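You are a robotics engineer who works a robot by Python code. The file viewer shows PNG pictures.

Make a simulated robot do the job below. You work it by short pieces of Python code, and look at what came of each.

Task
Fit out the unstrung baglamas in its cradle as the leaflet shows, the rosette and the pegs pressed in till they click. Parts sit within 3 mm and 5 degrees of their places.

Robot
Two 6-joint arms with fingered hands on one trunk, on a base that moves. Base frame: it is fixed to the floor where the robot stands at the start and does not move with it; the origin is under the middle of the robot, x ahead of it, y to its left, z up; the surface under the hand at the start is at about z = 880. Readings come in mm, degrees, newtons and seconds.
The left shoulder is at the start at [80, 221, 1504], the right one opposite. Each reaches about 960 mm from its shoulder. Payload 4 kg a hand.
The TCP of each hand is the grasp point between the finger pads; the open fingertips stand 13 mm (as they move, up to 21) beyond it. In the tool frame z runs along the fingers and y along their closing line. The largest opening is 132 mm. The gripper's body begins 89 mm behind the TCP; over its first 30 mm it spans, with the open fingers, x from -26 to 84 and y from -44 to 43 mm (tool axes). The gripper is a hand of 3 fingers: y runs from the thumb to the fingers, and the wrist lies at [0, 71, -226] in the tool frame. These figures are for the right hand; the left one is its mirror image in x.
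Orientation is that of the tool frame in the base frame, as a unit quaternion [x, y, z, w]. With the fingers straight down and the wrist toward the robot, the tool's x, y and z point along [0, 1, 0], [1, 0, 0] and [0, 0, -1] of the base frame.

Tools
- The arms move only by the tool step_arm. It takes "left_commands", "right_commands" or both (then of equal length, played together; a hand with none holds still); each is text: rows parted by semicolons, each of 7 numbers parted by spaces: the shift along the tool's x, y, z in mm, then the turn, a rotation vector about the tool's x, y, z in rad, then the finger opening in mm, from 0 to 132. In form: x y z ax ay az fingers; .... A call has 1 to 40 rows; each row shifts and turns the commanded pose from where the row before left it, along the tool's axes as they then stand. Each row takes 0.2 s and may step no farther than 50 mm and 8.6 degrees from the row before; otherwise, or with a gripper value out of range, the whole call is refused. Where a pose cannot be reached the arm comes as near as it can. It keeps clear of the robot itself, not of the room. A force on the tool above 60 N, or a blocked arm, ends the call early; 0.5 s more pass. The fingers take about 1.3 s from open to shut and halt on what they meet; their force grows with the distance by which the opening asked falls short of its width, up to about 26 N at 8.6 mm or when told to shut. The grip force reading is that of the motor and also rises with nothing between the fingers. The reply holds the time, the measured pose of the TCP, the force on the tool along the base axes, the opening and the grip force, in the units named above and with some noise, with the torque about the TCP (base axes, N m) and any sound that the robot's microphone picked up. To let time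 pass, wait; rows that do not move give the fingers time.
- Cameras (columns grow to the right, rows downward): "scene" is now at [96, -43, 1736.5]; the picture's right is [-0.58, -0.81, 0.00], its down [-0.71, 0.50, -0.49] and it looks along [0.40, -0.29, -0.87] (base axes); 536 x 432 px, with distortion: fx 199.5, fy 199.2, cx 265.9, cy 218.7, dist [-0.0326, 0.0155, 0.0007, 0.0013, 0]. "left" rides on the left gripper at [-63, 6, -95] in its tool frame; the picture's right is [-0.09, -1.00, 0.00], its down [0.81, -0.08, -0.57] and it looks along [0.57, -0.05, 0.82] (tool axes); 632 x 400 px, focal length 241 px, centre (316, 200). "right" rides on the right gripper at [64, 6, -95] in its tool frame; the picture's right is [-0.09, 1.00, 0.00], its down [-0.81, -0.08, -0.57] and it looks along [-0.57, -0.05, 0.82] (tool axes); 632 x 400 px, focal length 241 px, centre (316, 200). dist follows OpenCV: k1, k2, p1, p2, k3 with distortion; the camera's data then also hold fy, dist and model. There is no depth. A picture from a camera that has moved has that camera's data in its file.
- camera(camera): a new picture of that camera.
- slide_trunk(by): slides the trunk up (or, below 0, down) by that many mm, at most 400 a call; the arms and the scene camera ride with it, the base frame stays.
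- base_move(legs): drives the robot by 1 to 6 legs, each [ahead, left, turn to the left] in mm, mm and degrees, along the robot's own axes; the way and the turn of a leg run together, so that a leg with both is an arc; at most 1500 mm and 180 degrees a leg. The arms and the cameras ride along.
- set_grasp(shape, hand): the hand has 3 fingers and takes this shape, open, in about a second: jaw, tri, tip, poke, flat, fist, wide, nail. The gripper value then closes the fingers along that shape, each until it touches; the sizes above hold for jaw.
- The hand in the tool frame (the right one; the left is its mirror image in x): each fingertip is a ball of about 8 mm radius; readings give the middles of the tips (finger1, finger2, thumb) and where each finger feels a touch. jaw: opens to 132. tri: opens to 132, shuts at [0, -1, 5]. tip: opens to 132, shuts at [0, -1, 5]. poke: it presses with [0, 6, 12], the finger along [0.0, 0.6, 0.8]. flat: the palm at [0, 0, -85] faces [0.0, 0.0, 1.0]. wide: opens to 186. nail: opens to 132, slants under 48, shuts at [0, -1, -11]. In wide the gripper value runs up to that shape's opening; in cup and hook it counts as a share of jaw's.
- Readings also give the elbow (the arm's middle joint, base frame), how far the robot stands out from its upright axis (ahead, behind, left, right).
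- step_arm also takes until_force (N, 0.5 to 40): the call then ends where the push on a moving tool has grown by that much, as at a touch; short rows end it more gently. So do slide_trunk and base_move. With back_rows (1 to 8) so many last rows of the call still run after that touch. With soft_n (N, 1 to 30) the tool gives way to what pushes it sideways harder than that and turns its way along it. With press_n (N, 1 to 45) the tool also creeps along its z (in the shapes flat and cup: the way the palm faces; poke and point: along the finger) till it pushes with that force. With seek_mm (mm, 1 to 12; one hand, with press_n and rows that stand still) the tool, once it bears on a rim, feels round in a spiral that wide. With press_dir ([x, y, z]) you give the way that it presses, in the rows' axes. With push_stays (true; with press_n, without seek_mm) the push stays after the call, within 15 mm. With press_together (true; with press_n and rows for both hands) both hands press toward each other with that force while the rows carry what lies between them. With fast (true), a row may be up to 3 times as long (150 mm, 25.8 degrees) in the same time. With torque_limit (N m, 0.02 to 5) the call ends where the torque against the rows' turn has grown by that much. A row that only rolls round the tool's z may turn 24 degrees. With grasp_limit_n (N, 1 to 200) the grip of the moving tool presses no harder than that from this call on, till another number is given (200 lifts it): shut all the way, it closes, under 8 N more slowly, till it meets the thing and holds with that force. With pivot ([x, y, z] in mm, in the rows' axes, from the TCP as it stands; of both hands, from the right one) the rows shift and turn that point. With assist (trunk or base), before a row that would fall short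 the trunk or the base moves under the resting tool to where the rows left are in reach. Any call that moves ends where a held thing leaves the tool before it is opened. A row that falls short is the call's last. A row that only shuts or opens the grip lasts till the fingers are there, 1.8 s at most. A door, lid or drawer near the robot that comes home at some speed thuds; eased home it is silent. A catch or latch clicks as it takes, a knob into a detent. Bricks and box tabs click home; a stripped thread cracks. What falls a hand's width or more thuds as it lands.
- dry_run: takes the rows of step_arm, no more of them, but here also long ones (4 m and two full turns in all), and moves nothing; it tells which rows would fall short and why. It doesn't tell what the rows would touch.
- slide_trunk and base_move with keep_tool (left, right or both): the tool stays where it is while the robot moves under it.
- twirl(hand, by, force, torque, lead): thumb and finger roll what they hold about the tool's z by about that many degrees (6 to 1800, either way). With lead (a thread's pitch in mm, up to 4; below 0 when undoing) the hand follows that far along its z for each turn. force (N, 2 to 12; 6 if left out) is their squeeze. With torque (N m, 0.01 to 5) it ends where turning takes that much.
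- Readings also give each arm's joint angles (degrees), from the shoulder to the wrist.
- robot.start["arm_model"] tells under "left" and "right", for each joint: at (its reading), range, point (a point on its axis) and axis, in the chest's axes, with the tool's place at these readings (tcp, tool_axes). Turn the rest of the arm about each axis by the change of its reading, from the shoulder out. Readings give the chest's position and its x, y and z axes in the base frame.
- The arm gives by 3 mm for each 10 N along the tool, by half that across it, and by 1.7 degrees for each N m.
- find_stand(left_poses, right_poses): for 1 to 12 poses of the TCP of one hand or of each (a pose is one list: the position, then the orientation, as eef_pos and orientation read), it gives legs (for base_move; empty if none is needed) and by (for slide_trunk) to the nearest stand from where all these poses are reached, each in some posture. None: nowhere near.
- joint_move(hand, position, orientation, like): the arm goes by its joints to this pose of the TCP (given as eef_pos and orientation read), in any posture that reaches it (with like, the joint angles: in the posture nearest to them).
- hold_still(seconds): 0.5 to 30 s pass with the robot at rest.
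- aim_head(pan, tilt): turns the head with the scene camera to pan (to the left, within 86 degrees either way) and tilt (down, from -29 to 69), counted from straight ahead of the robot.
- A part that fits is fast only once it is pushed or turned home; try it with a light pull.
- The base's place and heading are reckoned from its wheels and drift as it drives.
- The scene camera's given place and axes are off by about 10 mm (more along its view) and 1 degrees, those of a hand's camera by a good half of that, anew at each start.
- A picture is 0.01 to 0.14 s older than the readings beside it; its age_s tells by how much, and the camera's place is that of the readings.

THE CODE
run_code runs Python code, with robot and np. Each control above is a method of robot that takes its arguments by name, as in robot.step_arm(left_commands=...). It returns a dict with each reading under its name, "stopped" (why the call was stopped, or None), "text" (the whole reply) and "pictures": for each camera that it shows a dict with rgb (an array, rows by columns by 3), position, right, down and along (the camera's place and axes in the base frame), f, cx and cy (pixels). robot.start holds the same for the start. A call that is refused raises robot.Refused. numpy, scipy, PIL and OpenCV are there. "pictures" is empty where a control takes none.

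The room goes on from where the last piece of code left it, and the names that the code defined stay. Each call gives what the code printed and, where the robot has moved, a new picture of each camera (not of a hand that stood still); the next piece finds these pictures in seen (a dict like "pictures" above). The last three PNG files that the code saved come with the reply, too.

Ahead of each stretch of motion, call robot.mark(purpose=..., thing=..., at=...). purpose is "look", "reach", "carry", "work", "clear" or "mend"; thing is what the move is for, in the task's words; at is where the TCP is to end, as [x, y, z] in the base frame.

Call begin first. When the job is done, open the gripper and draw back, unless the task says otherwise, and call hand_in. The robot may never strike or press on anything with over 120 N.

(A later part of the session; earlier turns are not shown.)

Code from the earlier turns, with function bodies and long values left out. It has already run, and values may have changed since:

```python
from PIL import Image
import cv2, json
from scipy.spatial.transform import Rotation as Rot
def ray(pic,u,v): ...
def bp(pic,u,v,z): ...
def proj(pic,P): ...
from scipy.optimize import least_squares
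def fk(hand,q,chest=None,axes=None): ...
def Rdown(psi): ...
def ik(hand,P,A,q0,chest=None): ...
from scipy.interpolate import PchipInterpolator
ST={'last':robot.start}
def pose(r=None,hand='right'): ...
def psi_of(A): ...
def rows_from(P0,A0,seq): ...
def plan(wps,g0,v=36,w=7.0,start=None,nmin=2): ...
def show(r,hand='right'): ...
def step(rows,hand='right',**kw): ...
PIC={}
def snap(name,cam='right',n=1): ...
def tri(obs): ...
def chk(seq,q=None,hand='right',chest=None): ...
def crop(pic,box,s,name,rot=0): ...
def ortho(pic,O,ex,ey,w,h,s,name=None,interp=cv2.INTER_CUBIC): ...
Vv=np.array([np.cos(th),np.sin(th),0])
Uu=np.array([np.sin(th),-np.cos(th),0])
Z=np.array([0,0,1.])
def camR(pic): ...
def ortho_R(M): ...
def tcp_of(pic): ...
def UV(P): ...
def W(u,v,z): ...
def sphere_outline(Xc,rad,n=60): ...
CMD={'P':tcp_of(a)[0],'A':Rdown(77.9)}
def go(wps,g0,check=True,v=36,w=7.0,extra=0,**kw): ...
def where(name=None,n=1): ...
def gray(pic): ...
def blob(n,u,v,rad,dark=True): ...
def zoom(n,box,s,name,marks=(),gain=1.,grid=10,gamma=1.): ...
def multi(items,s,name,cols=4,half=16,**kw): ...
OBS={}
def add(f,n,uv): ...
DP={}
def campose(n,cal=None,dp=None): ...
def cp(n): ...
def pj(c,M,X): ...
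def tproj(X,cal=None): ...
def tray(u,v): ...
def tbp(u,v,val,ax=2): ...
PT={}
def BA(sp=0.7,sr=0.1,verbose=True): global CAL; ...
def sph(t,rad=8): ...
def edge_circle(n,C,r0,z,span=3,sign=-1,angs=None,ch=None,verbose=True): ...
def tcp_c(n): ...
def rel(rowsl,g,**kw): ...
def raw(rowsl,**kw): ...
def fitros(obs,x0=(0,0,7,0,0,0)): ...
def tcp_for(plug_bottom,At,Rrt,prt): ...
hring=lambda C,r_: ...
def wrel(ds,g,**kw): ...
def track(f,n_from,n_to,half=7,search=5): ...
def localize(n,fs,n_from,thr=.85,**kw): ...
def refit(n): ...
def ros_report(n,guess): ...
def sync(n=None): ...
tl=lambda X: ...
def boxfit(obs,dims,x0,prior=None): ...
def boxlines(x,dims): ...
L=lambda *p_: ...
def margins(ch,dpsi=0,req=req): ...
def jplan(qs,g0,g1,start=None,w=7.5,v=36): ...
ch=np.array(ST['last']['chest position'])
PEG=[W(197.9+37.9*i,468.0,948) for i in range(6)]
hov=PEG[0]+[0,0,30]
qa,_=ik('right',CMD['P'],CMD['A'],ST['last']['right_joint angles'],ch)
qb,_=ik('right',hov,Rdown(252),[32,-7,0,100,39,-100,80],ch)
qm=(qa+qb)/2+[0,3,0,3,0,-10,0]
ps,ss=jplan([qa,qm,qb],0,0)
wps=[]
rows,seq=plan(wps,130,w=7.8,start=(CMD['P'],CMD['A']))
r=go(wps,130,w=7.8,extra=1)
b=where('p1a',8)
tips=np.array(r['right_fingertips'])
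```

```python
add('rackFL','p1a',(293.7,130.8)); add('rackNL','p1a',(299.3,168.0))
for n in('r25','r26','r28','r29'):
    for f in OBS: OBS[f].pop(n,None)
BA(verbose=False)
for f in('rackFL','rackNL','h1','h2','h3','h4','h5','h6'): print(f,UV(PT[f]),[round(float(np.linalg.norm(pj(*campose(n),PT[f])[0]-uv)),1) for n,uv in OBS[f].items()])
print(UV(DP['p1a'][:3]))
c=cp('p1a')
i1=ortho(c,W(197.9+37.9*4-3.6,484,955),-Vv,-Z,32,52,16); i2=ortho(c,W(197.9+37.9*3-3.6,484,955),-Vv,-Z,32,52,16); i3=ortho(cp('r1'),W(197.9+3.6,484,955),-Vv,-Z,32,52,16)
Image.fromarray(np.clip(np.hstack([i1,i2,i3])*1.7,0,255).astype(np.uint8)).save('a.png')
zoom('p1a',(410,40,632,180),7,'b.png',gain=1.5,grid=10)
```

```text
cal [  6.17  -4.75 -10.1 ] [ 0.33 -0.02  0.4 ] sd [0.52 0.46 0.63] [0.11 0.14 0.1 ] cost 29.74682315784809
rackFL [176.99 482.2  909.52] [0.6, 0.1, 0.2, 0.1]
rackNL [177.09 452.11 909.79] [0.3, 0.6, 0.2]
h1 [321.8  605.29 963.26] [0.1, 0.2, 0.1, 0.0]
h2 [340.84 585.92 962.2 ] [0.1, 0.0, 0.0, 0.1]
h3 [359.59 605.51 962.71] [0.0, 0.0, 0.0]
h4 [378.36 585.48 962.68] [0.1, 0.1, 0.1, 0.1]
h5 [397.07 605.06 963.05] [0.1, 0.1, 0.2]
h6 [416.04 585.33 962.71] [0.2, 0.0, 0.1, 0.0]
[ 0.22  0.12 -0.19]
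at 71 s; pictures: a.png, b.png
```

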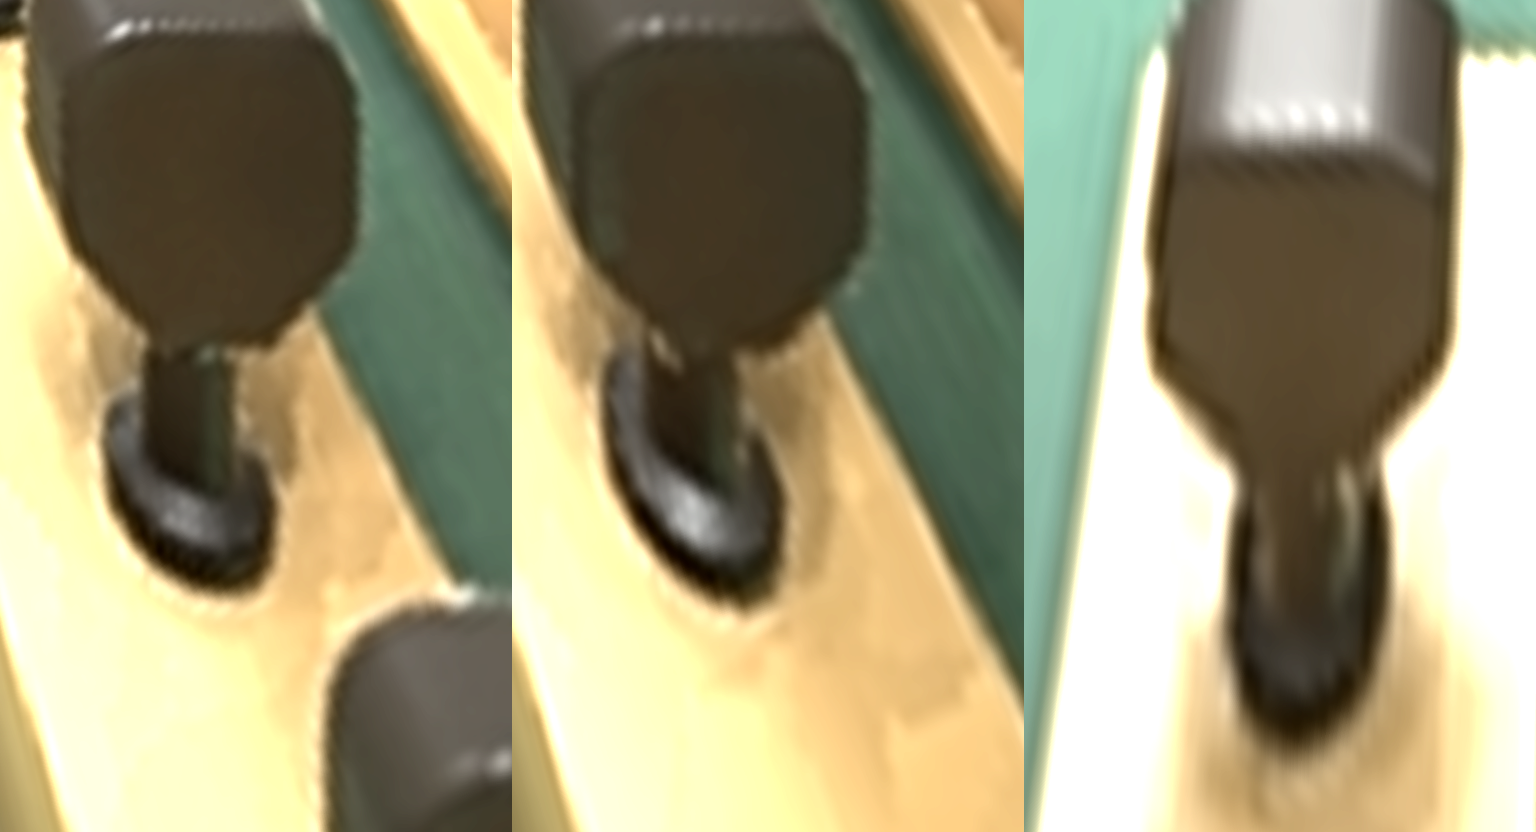

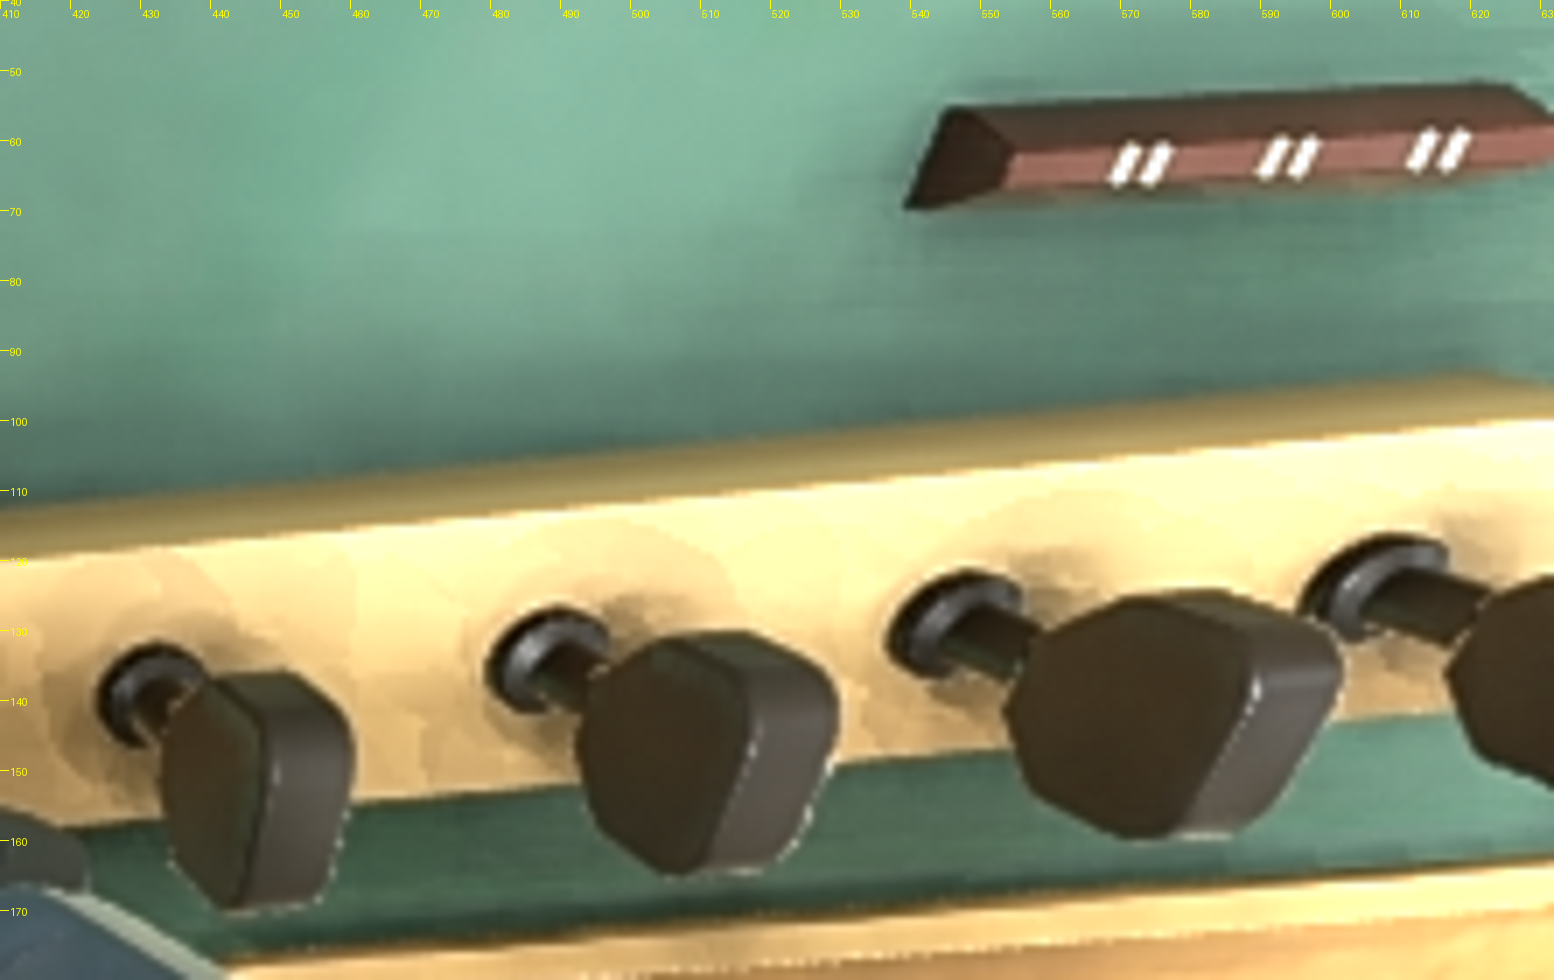

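```python
def sil_mask(n):
    rgb=np.asarray(PIC[n]['rgb'],float); return rgb
def peg_pts(par):
    w,t,zs,zb,zn,zc,rc=par   # half width, half thickness, shoulder top, shoulder bottom, neck top, collar depth, collar radius
    prof=[(w-4.2,0),(w-2.2,.55),(w-.7,2.1),(w,zs),(w,zb),(3,zn)]
    head=np.array([[s*a,e*t,z] for a,z in prof for s in(1,-1) for e in(1,-1)])
    tt=np.linspace(0,2*np.pi,20,endpoint=False); cir=lambda r_,z:np.c_[r_*np.cos(tt),r_*np.sin(tt),np.full(20,z)]
    return [head,np.r_[cir(2.7,zn),cir(2.7,zc)],np.r_[cir(rc,zc),cir(rc,zc+1.5),cir(rc-1.5,zc-1.2)]]
def hull(uv):
    h=cv2.convexHull(uv.astype(np.float32))[:,0,:]; return np.r_[h,h[:1]]
PP=np.array([9.2,3.6,4.5,13.5,19.5,29.5,4.8])
for i,(a_,b_) in {2:((379.3,60.5),(453,157)),3:((329,60.5),(521.5,152.5)),4:((280,60),(591,148))}.items(): X,e=tri([(cp('r1'),*a_),(cp('p1a'),*b_)]); print(i,UV(X),e)
def peg_world(top,par=None,psi=252):
    A=Rdown(psi); return [top+x@A.T for x in peg_pts(PP if par is None else par)]
zoom('r1',(210,35,500,85),5.4,'a.png',[hull(pj(*campose('r1'),x)) for i in range(6) for x in peg_world(W(197+39*i,467.3,947.5))],gain=1.2,grid=10)
zoom('p1a',(290,100,632,190),4.6,'b.png',[hull(pj(*campose('p1a'),x)) for i in range(6) for x in peg_world(W(197+39*i,467.3,947.5))],gain=1.5,grid=10)
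```

```text
2 [277.97 467.16 943.99] [0.5, 0.5]
3 [317.93 467.07 945.41] [0.5, 0.5]
4 [356.53 466.79 946.75] [0.6, 0.6]
at 71 s; pictures: a.png, b.png
```

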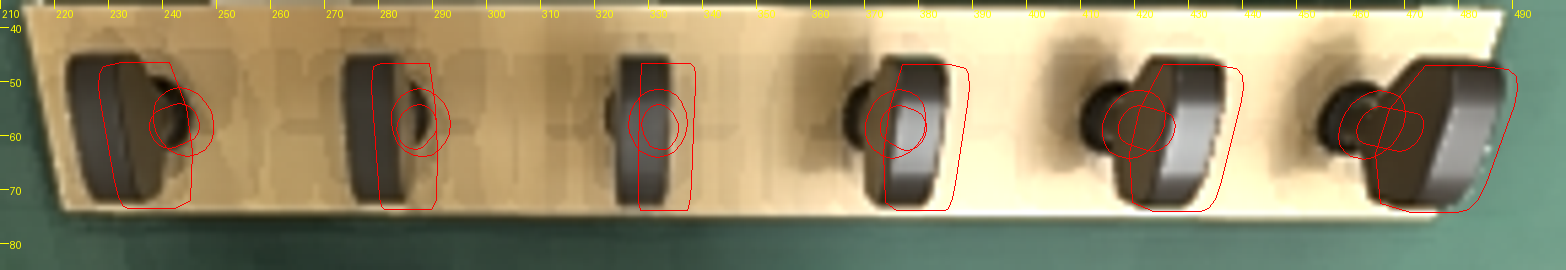

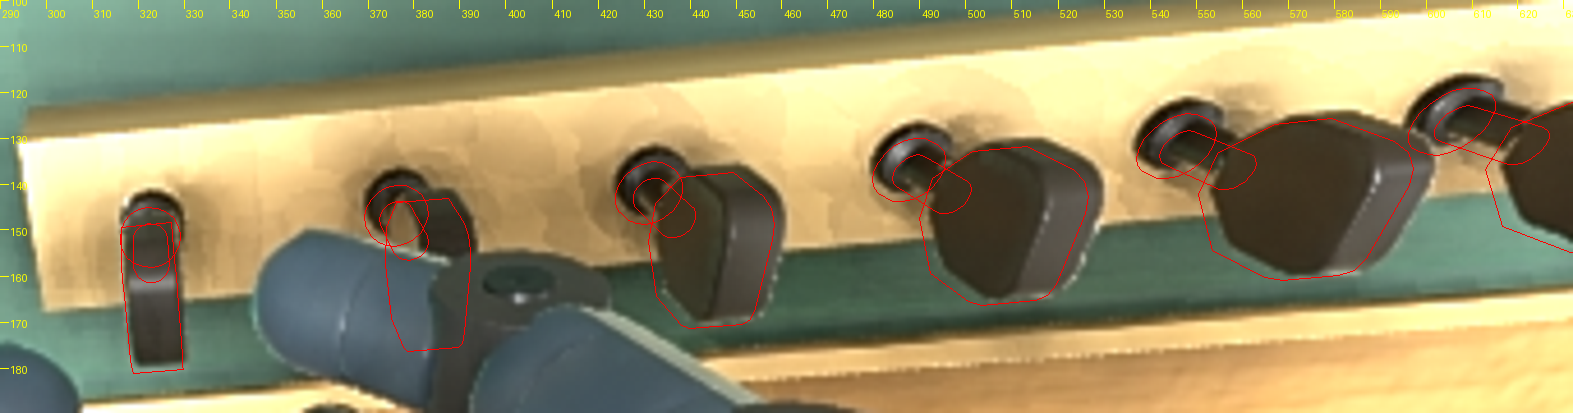

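```python
def sdist(uv,X,Y):
    h=cv2.convexHull(uv.astype(np.float32),returnPoints=False)[:,0]; h=uv[h]; c=h.mean(0)
    e=np.roll(h,-1,0)-h; L=np.linalg.norm(e,axis=1); k=L>1e-4; nrm=np.c_[e[k,1],-e[k,0]]/L[k,None]; h=h[k]
    nrm*=np.sign(((h-c)*nrm).sum(1))[:,None]
    return ((X[:,None]-h[:,0])*nrm[:,0]+(Y[:,None]-h[:,1])*nrm[:,1]).max(1)
def peg_alpha(n):
    im=np.asarray(PIC[n]['rgb'],float); R_,G_,B_=im[...,0],im[...,1],im[...,2]
    green=np.clip((G_-R_-2)/22,0,1); wood=np.clip((R_-B_-25)/35,0,1)*np.clip((R_-60)/60,0,1)
    return 1-np.maximum(green,wood)
views={'r1':((215,38,495,80),range(6)),'p1a':((415,108,632,174),range(2,6)),'p1b':((308,134,338,182),[0]),'r4':((200,78,280,148),[0])}
PIC['p1b']=PIC['p1a']; DP['p1b']=DP['p1a']
data=[]
for n,(bx,ids) in views.items():
    al_=peg_alpha(n); Y,X=np.mgrid[bx[1]:bx[3],bx[0]:bx[2]]; m=np.ones(X.shape,bool)
    if n=='p1a': m&=~((X<428)&(Y>153))
    data.append((campose(n),X[m]+.5,Y[m]+.5,al_[Y[m],X[m]],ids))
def res(x):
    out=[]
    for cam,X,Y,al_,ids in data:
        sd=np.full(len(X),9.)
        for i in ids:
            for part in peg_world(W(x[0]+x[1]*i,x[2]+x[3]*i,x[4]),x[5:]):
                uv=pj(*cam,part); k=(X>uv[:,0].min()-4)&(X<uv[:,0].max()+4); sd[k]=np.minimum(sd[k],sdist(uv,X[k],Y[k]))
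        out.append(1/(1+np.exp(sd/.4))-al_)
    return np.concatenate(out)
s=least_squares(res,np.r_[197.3,40,467.5,0,947,9.2,3.5,4.5,13.5,19.5,33,5],diff_step=None,loss='soft_l1',f_scale=.3,max_nfev=30); xr=s.x; print(xr)
PP=xr[5:].copy(); PEG=[W(xr[0]+xr[1]*i,xr[2]+xr[3]*i,xr[4]) for i in range(6)]
zoom('r1',(210,35,500,85),5.4,'a.png',[hull(pj(*campose('r1'),x)) for i in range(6) for x in peg_world(PEG[i])],gain=1.2,grid=10)
zoom('p1a',(290,100,632,190),4.6,'b.png',[hull(pj(*campose('p1a'),x)) for i in range(6) for x in peg_world(PEG[i])],gain=1.5,grid=10)
```

```text
[197.1   40.12 466.67  -0.02 945.68   9.73   3.96   2.82  14.87  23.58  32.64   6.48]
at 71 s; pictures: a.png, b.png
```

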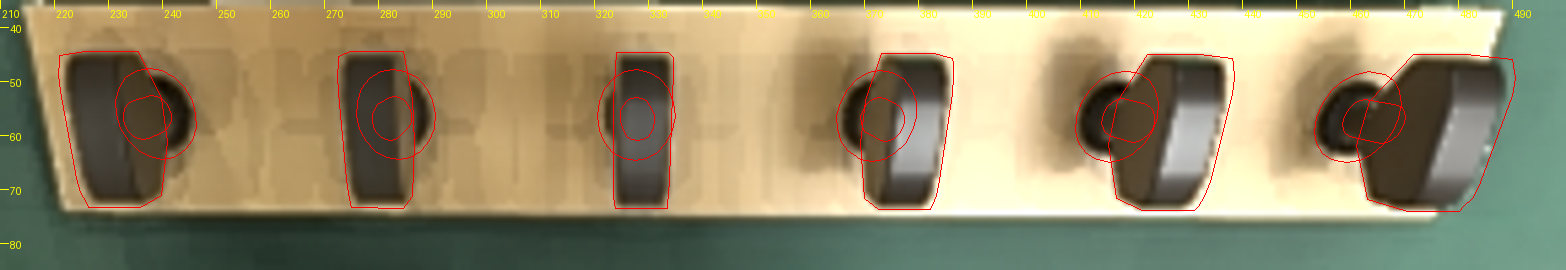

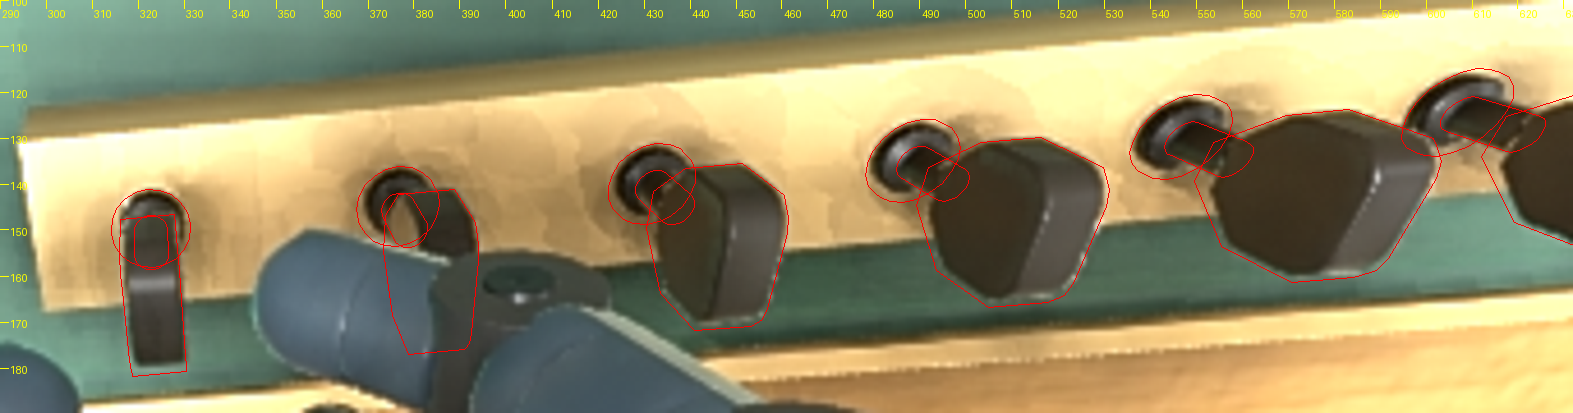

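```python
PP=np.array([9.15,3.4,4.2,14.3,22.5,33.5,5.0]); PEG=[W(197.1+40.1*i,466.85,945.2) for i in range(6)]
ROLL=Rot.from_rotvec([np.radians(-1.8),0,0]).as_matrix()
Ag=Rdown(251.8)@ROLL
GP=np.array([0,0,4.7-6.5])   # peg top in the tool frame
def servo(P,A,g,n,k=1.0,**kw):
    """go to (P,A), taking out k of the present offset between commanded and seen pose"""
    Pa,Aa=tcp_c(n); off=(CMD['P']-Pa)*k
    return go([(P+off,CMD['A']@Aa.T@A,g)],kw.pop('g0',g),**kw)
tgt=PEG[0]-Ag@GP
robot.mark(purpose='reach',thing='peg',at=list(tgt))
r=servo(tgt,Ag,17,'p1a',k=0.7,g0=20,v=14,extra=1)
b=where('p1c',6)
localize('p1c',['rackFL','rackNL'],'p1a',half=5,thr=.8)
P,A=tcp_c('p1c'); print('peg top in tool',A.T@(PEG[0]-P))
tips=np.array(r['right_fingertips'])
zoom('p1c',(270,130,390,240),10,'a.png',[hull(pj(*campose('p1c'),x)) for x in peg_world(PEG[0])],gain=1.6,grid=5)
```

```text
min [  31.09   -7.32    0.     97.7    37.4  -103.14   80.45] max [ 32.37  -7.18   0.   102.3   39.5  -98.6   82.23] end [ 31.09  -7.32   0.    97.7   37.4  -98.6   80.45]
t 72.9 P [ 381.6 -330.8  944. ] psi -108.3 z [  -1.3   -2.8 -100. ] F [0.7, -0.4, 0.1] T [-0.03, 0.0, 0.0] w 17.7 gf 0.1 stop None
   q [31.7, -7.8, 0.0, 98.5, 37.7, -98.9, 80.0] tips [[12.4, 16.6, 5.2], [-12.8, 17.2, 4.8], [-0.1, -18.0, 4.4]]
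   extra {"right joints allow a turn about the tool's z of": [80.0, -30.0]}
cam-TCP [ 381.75 -329.79  943.2 ] UV [195.68 464.98 943.2 ] psi -108.39 z [ -1.42  -2.65 -99.95] | cmd-err [ 0.01  0.55 -0.2 ]
  miss rackNL 0.65
p1c dp [ 0.95 -0.1  -0.09] res px [ 0.1 -0. ]
peg top in tool [ 1.97  0.53 -2.09]
at 73 s; pictures: scene, right, a.png
```

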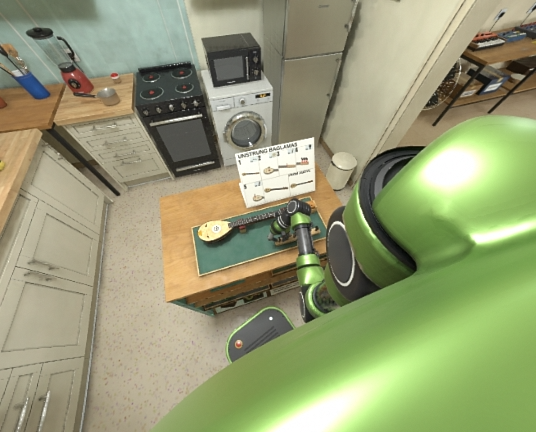

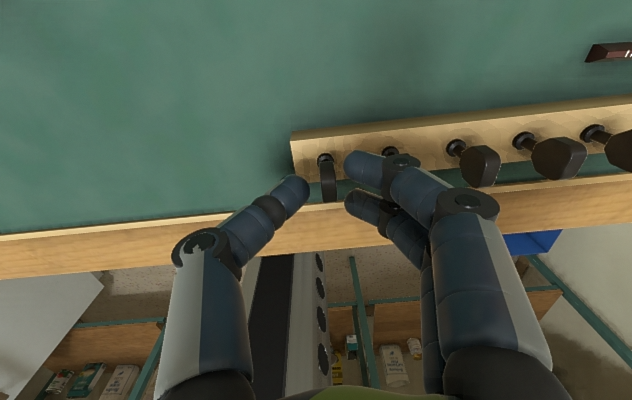

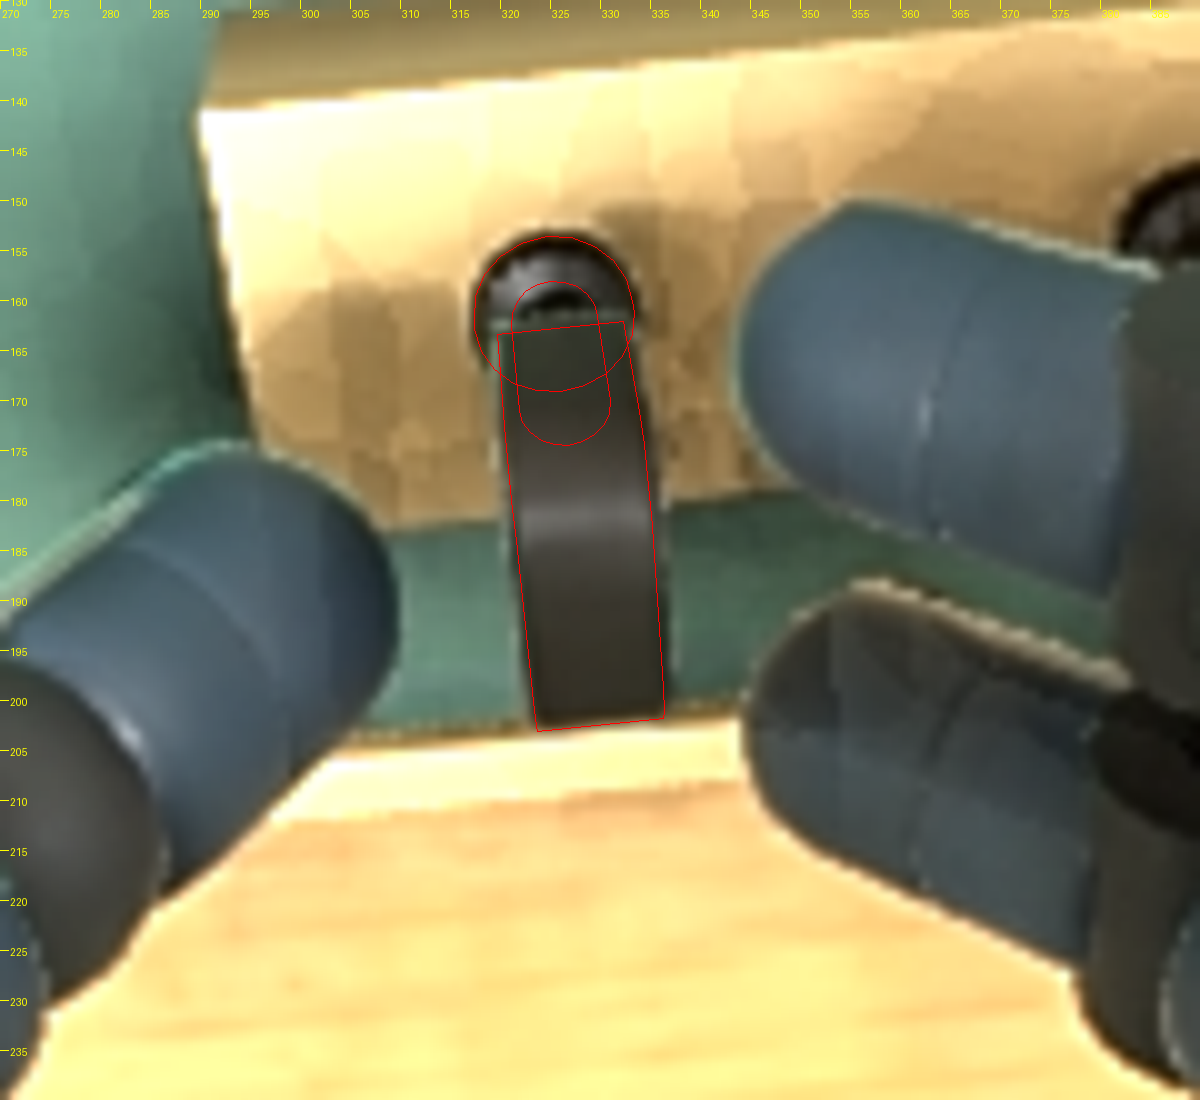

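```python
PP[1]=3.65
r=raw([(1.3,0.3,0,0,0,0,14),(0.7,0.2,0,0,0,0,11),(0,0,0,0,0,0,8),(0,0,0,0,0,0,0),(0,0,0,0,0,0,0)],grasp_limit_n=10)
b=where('p1d',6)
localize('p1d',['rackFL'],'p1c',half=5,thr=.8)
P,A=tcp_c('p1d'); print('peg top in tool',A.T@(PEG[0]-P))
zoom('p1d',(270,130,390,240),10,'a.png',[hull(pj(*campose('p1d'),x)) for x in peg_world(PEG[0])],gain=1.6,grid=5)
```

```text
t 74.8 P [ 382.3 -334.1  945. ] psi -108.3 z [  -1.3   -2.8 -100. ] F [0.0, -0.5, 0.4] T [-0.01, 0.01, 0.0] w 7.8 gf 10.1 stop None
   q [31.9, -7.5, 0.0, 98.2, 37.7, -99.1, 79.8] tips [[11.8, 10.5, 5.4], [-11.7, 10.0, 3.9], [-0.4, -9.9, 1.4]]
   extra {'left_mean force': [-0.05, -0.14, -0.16], 'right_mean force': [-0.01, 0.0, -0.28], 'right_touch': [[10.2, 4.1, 3.8], [-10.4, 3.8, 4.4], [-0.4, -3.6, 2.7]], "right joints allow a turn about the tool's z of": [80.0, -30.0]}
cam-TCP [ 382.9  -333.2   943.04] UV [198.57 467.13 943.04] psi -108.38 z [ -1.37  -2.76 -99.95] | cmd-err [-0.58 -1.76 -0.35]
p1d dp [ 0.14 -0.4   0.14] res px [0. 0.]
peg top in tool [ 0.11 -1.54 -2.07]
at 75 s; pictures: scene, right, a.png
```

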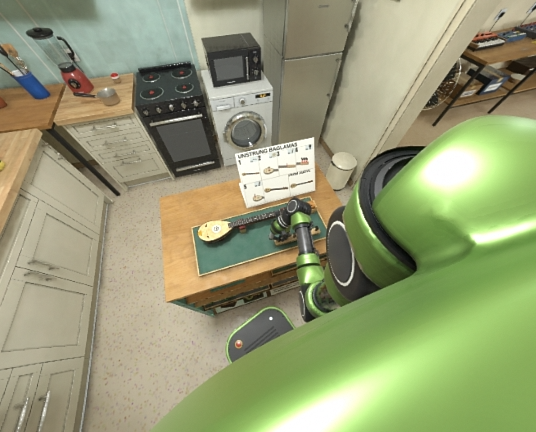

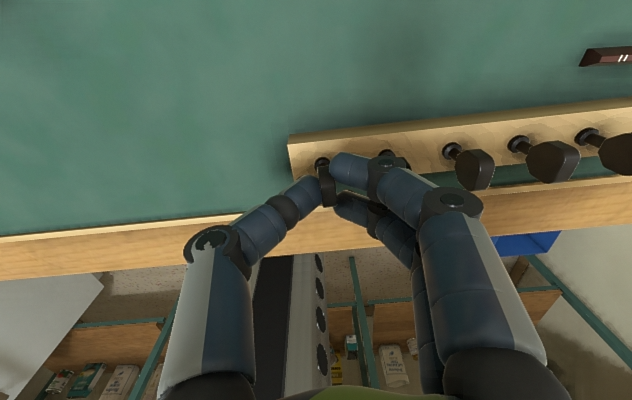

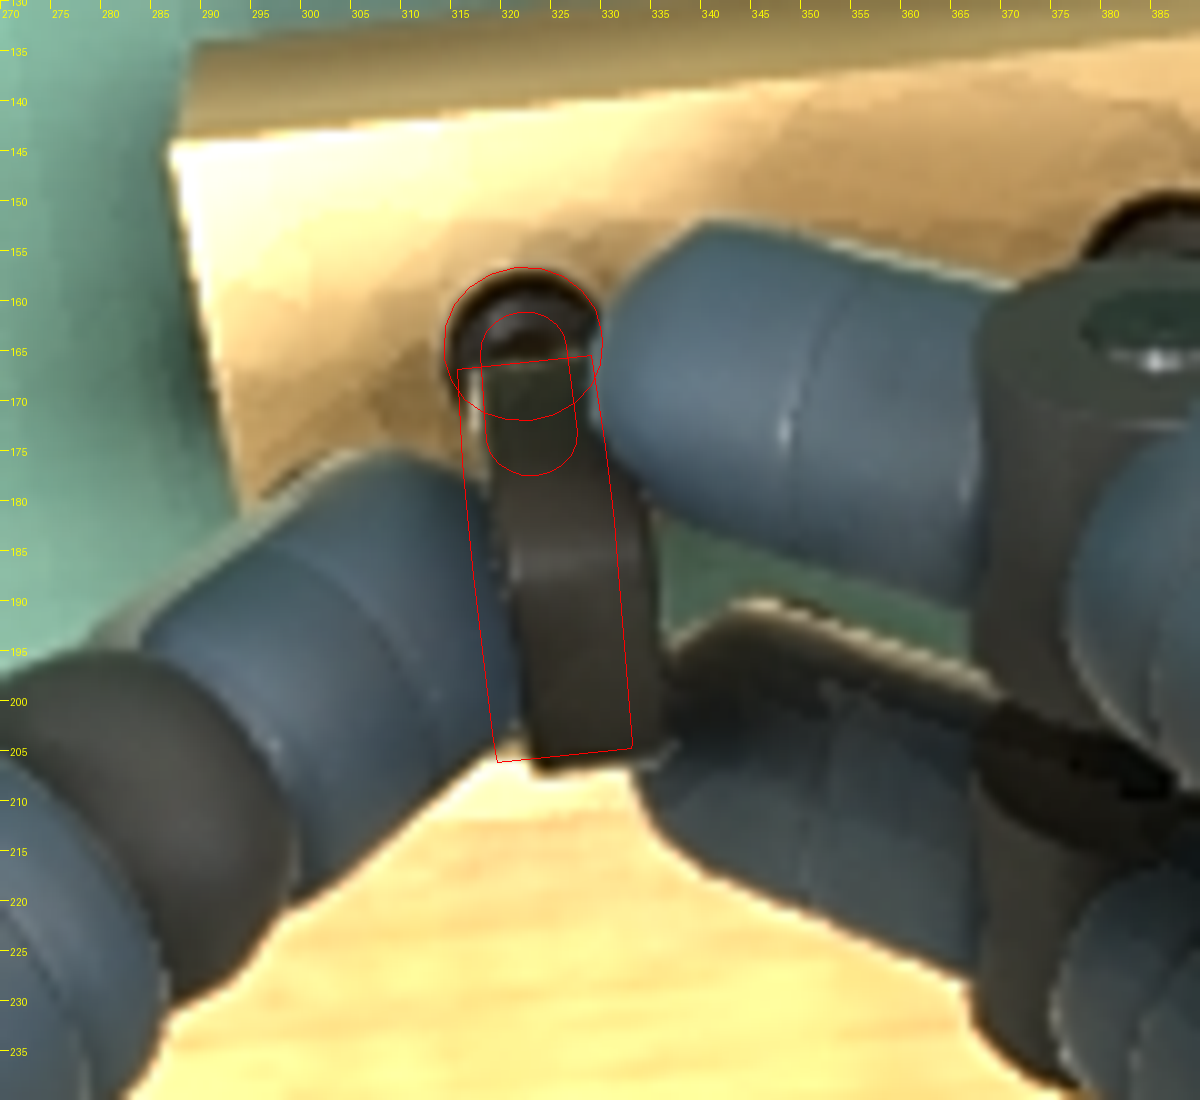

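```python
HOLE=[PT['h%d'%i].copy() for i in range(1,7)]
for h in HOLE: h[2]=962.7
Ah=Rdown(161.6)@ROLL
def carry(i,j,tip=np.array([0,-1.5,50.]),Ah_=None,hover=9):
    Ah_=Ah if Ah_ is None else Ah_
    P=CMD['P'].copy(); tg=HOLE[j]+[0,0,hover]-Ah_@tip; pu=UV(P); tu=UV(tg)
    zc=max(1036,tg[2]+8)
    wps=[(P+[0,0,12],CMD['A'],0),(P+[0,0,26],Rdown(249)@ROLL,0),(W(pu[0]+.05*(tu[0]-pu[0]),pu[1]+22,1008),Rdown(228)@ROLL,0),(W(pu[0]+.7*(tu[0]-pu[0]),tu[1]-45,zc),Rdown(183)@ROLL,0),(tg,Ah_,0)]
    robot.mark(purpose='carry',thing='peg',at=list(tg-[0,0,hover+14]))
    return go(wps,0,v=24,w=7.5,extra=2)
r=carry(0,0,hover=14)
b=where('p1e',8)
zoom('p1e',(270,110,390,220),11,'a.png',gain=1.6,grid=5)
```

```text
min [ 31.08  -8.6    0.    96.5   12.38 -99.9   81.4 ] max [ 37.09   6.38   0.   109.9   38.55 -66.66 160.25] end [ 36.96   6.38   0.    96.5   12.38 -66.66 160.25]
t 78.2 P [ 475.5 -494.7 1027.9] psi 161.6 z [  -2.4    1.2 -100. ] F [-0.7, -0.3, 0.1] T [-0.01, 0.01, 0.0] w 7.5 gf 10.3 stop None
   q [37.7, 6.0, 0.0, 97.5, 13.1, -67.2, 159.7] tips [[12.4, 9.0, 3.8], [-11.7, 10.0, 3.9], [0.2, -11.8, 3.2]]
   extra {'left_mean force': [0.33, -0.4, 0.0], 'right_mean force': [-0.2, -0.12, -0.41], 'right_touch': [[9.8, 3.5, 4.3], [-10.3, 4.4, 3.8], [-0.2, -4.3, 3.0]], "right joints allow a turn about the tool's z of": [10.0, -90.0]}
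cam-TCP [ 475.91 -494.73 1027.61] UV [ 323.45  605.49 1027.61] psi 161.63 z [ -2.53   1.23 -99.96] | cmd-err [-0.38 -1.61  0.88]
at 78 s; pictures: scene, right, a.png
```

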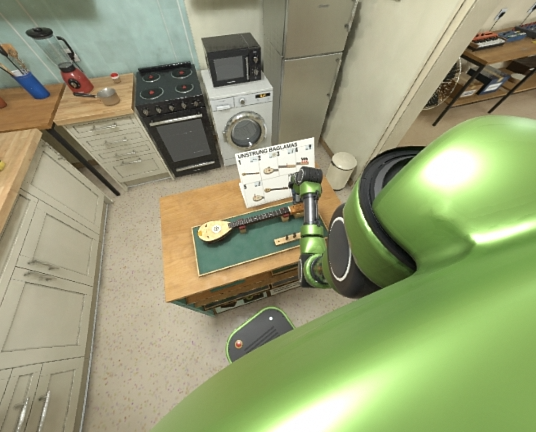

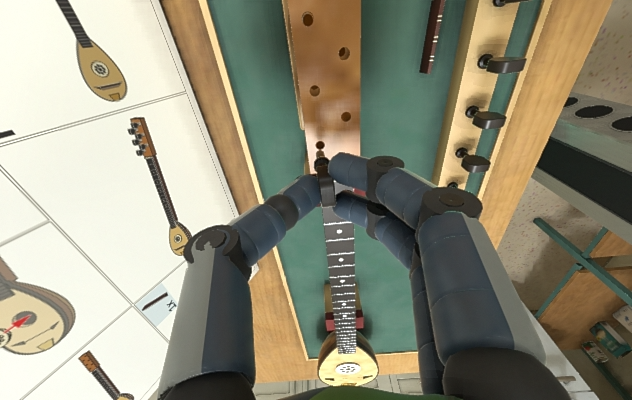

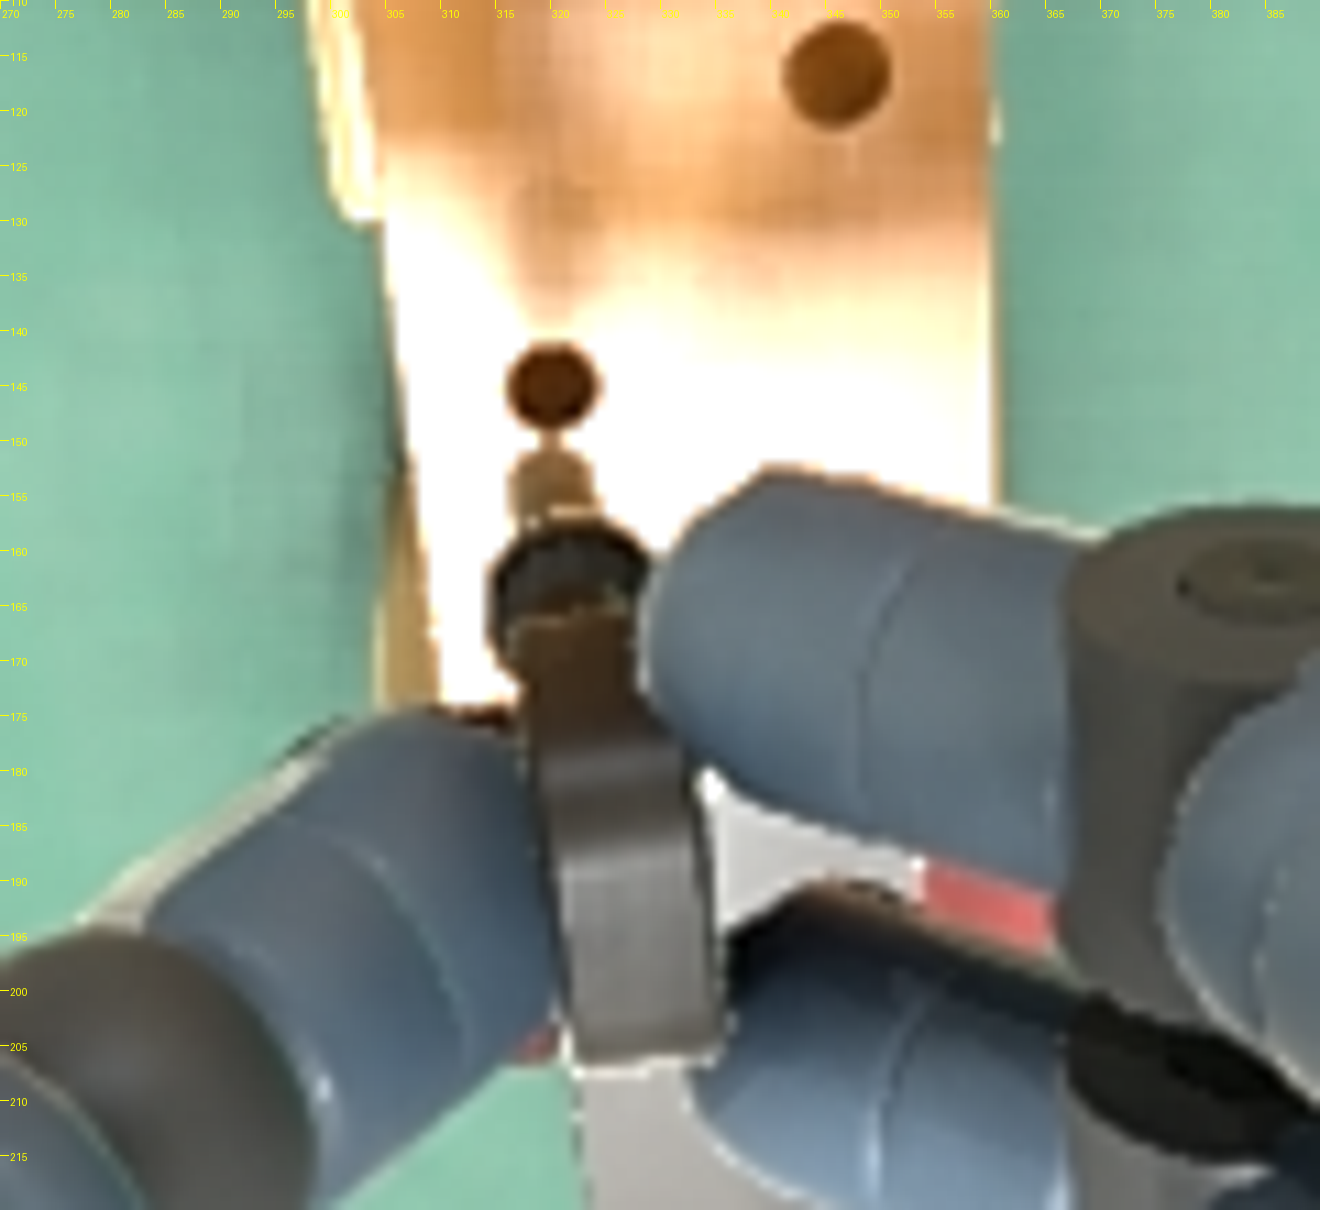

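```python
localize('p1e',['h2','h3','h4','h5'],'r24',half=7,search=5,thr=.6)
for f,(u,v) in {'h1':(320.2,145),'h2':(346,116.8),'h3':(314.5,90.5),'h4':(344,53),'h5':(308,19.5)}.items(): add(f,'p1e',blob('p1e',u,v,5.8 if f=='h1' else 8))
refit('p1e')
P,A=tcp_c('p1d'); x0=np.r_[A.T@(PEG[0]-P),Rot.from_matrix(A.T@Rdown(251.6)).as_rotvec()]; print(x0)
def pegfit(obs,x0,L=None):
    def res(x):
        Lz=x[6]; M=np.array([[-7.4,0,.8],[9.15,0,14.3],[5,0,35],[2.6,0,Lz]])
        k=[i for i,o in enumerate(obs) if o is not None]
        uv=tproj(Rot.from_rotvec(x[3:6]).apply(M[k])+x[:3])
        return np.r_[((uv-np.array([obs[i] for i in k]))/.35).ravel(),(x[:6]-x0)/[.6,3,.5,.1,.03,.02],(Lz-(L or 50))/(.2 if L else 10)]
    s=least_squares(res,np.r_[x0,L or 50]); x=s.x
    tip=Rot.from_rotvec(x[3:6]).apply([0,0,x[6]])+x[:3]
    print('top',x[:3],'rot',np.degrees(x[3:6]),'L %.1f'%x[6],'tip',tip,'res',np.round(s.fun[:-7]*.35,1)); return x,tip
xp,tip=pegfit([(328.3,206.7),(322.5,165.8),(322.0,157.0),(320,150.5)],x0)
P,A=tcp_c('p1e'); print('tip',UV(P+A@tip),'axis',UV(A@Rot.from_rotvec(xp[3:6]).apply([0,0,100])),'hole',UV(bp(cp('p1e'),*OBS['h1']['p1e'],962.7)))
zoom('p1e',(305,132,340,175),26,'a.png',gain=1.,grid=5)
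zoom('p1e',(40,0,210,180),7,'b.png',grid=20)
```

```text
p1e dp [-0.92 -1.63 -0.3 ] res px [-0.4 -0.5 -0.   0.4  0.2  0.4  0.4 -0.2]
p1e dp [-1.   -1.65 -0.44] res px [ 0.6  0.4 -1.2 -0.9 -0.   0.3  0.3  0.5  0.4 -0.3]
[ 0.11 -1.54 -2.07  0.03  0.    0.  ]
top [ 0.13 -0.8  -2.65] rot [ 2.97  0.53 -1.16] L 50.2 tip [ 0.57 -3.41 47.53] res [-0.3 -0.8  0.6  0.8 -0.6 -0.   0.3 -0. ]
tip [322.85 605.91 979.55] axis [  0.48   2.37 -99.97] hole [321.96 605.68 962.7 ]
at 78 s; pictures: a.png, b.png
```

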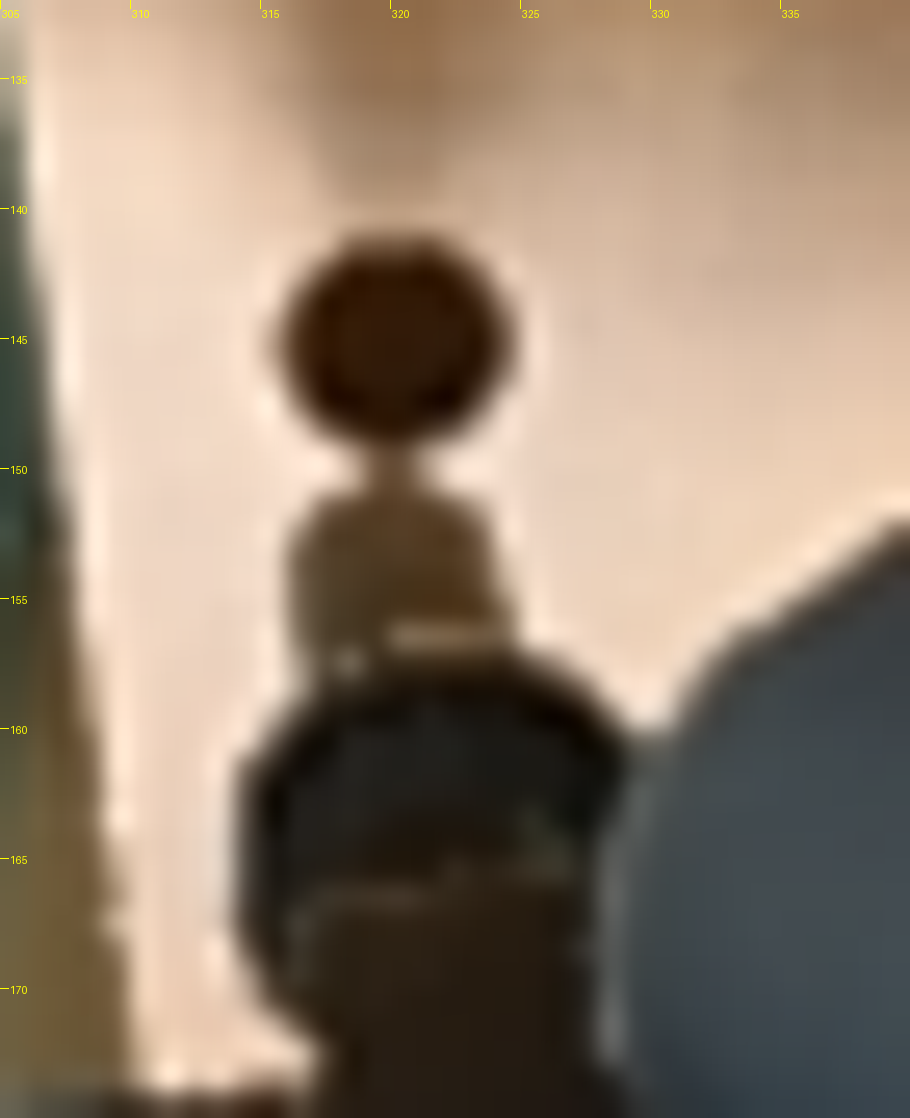

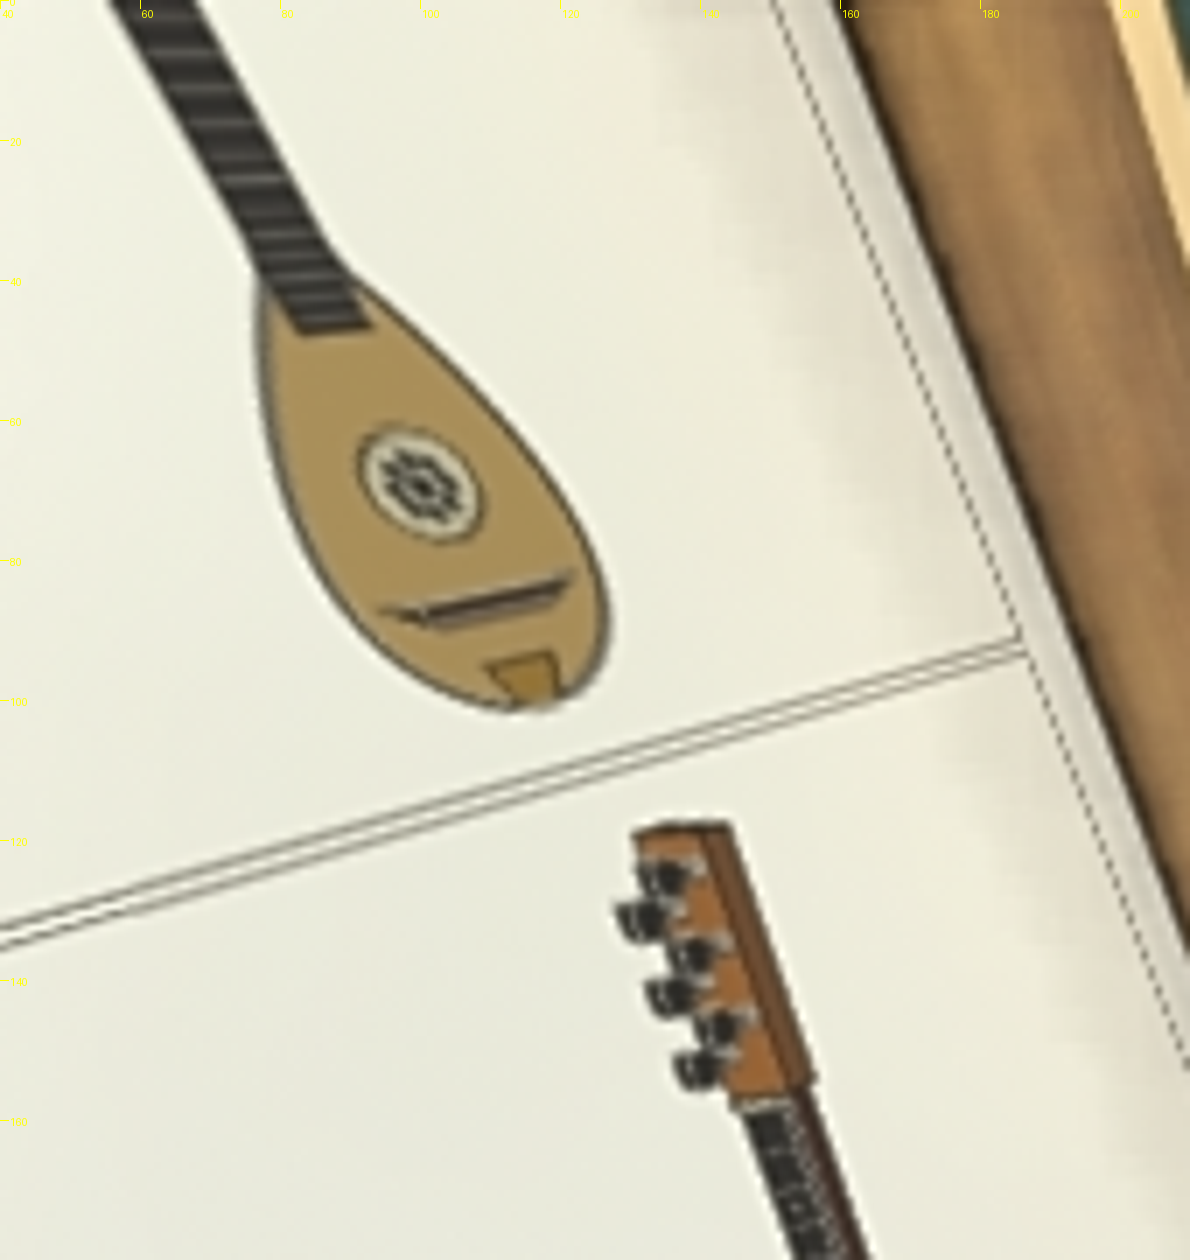

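```python
def tipmove(tip,dW,dR=None,g=0,**kw):
    """move so that the tool point tip shifts by dW (world), the tool turning by dR (world rotvec)"""
    A1=CMD['A'] if dR is None else Rot.from_rotvec(dR).as_matrix()@CMD['A']
    P1=CMD['P']+CMD['A']@tip+dW-A1@tip
    return go([(P1,A1,g)],g,**kw)
ax=A@Rot.from_rotvec(xp[3:6]).apply([0,0,1.]); dR=np.cross(ax,-Z)
hl=bp(cp('p1e'),*OBS['h1']['p1e'],962.7)
r=tipmove(tip,hl+[0,0,3]-(P+A@tip),dR,v=7,extra=2)
b=where('p1f',8)
def holes_loc(n,prev,fs):
    DP[n]=DP[prev].copy()
    for f in fs: add(f,n,blob(n,*pj(*campose(n),PT[f])[0],8))
    refit(n)
holes_loc('p1f','p1e',['h3','h4','h5'])
P,A=tcp_c('p1f'); print('tip',UV(P+A@tip),'hole',UV(HOLE[0]))
zoom('p1f',(305,132,340,175),26,'a.png',[pj(*campose('p1f'),hring(HOLE[0],3.2))],gain=1.,grid=5)
```

```text
min [ 36.73   6.41   0.    93.63  12.16 -66.51 160.25] max [ 36.91   7.02   0.    96.06  12.33 -65.79 160.26] end [ 36.73   7.02   0.    93.63  12.16 -65.79 160.25]
t 79.6 P [ 476.1 -495.3 1014.1] psi 161.7 z [ -4.4   2.  -99.9] F [0.2, -0.1, -0.3] T [0.0, 0.0, -0.01] w 7.5 gf 10.3 stop None
   q [37.4, 6.6, 0.0, 94.7, 12.8, -66.1, 159.6] tips [[12.4, 9.0, 3.8], [-11.7, 10.0, 3.9], [0.2, -11.8, 3.2]]
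   extra {'left_mean force': [-0.27, -0.19, 0.14], 'right_mean force': [-0.39, 0.23, -0.22], 'right_touch': [[9.5, 2.6, 4.5], [-10.5, 4.3, 4.2], [0.0, -4.2, 2.9]], "right joints allow a turn about the tool's z of": [10.0, -90.0]}
cam-TCP [ 476.47 -493.34 1013.18] UV [ 321.95  605.6  1013.18] psi 161.56 z [ -4.53   2.09 -99.88] | cmd-err [-0.87 -0.56  0.27]
p1f dp [-0.19 -1.36  0.49] res px [-0.3  0.1 -0.2  0.4  0.5 -0.4]
tip [322.08 605.27 966.02] hole [321.8  605.29 962.7 ]
at 80 s; pictures: scene, right, a.png
```

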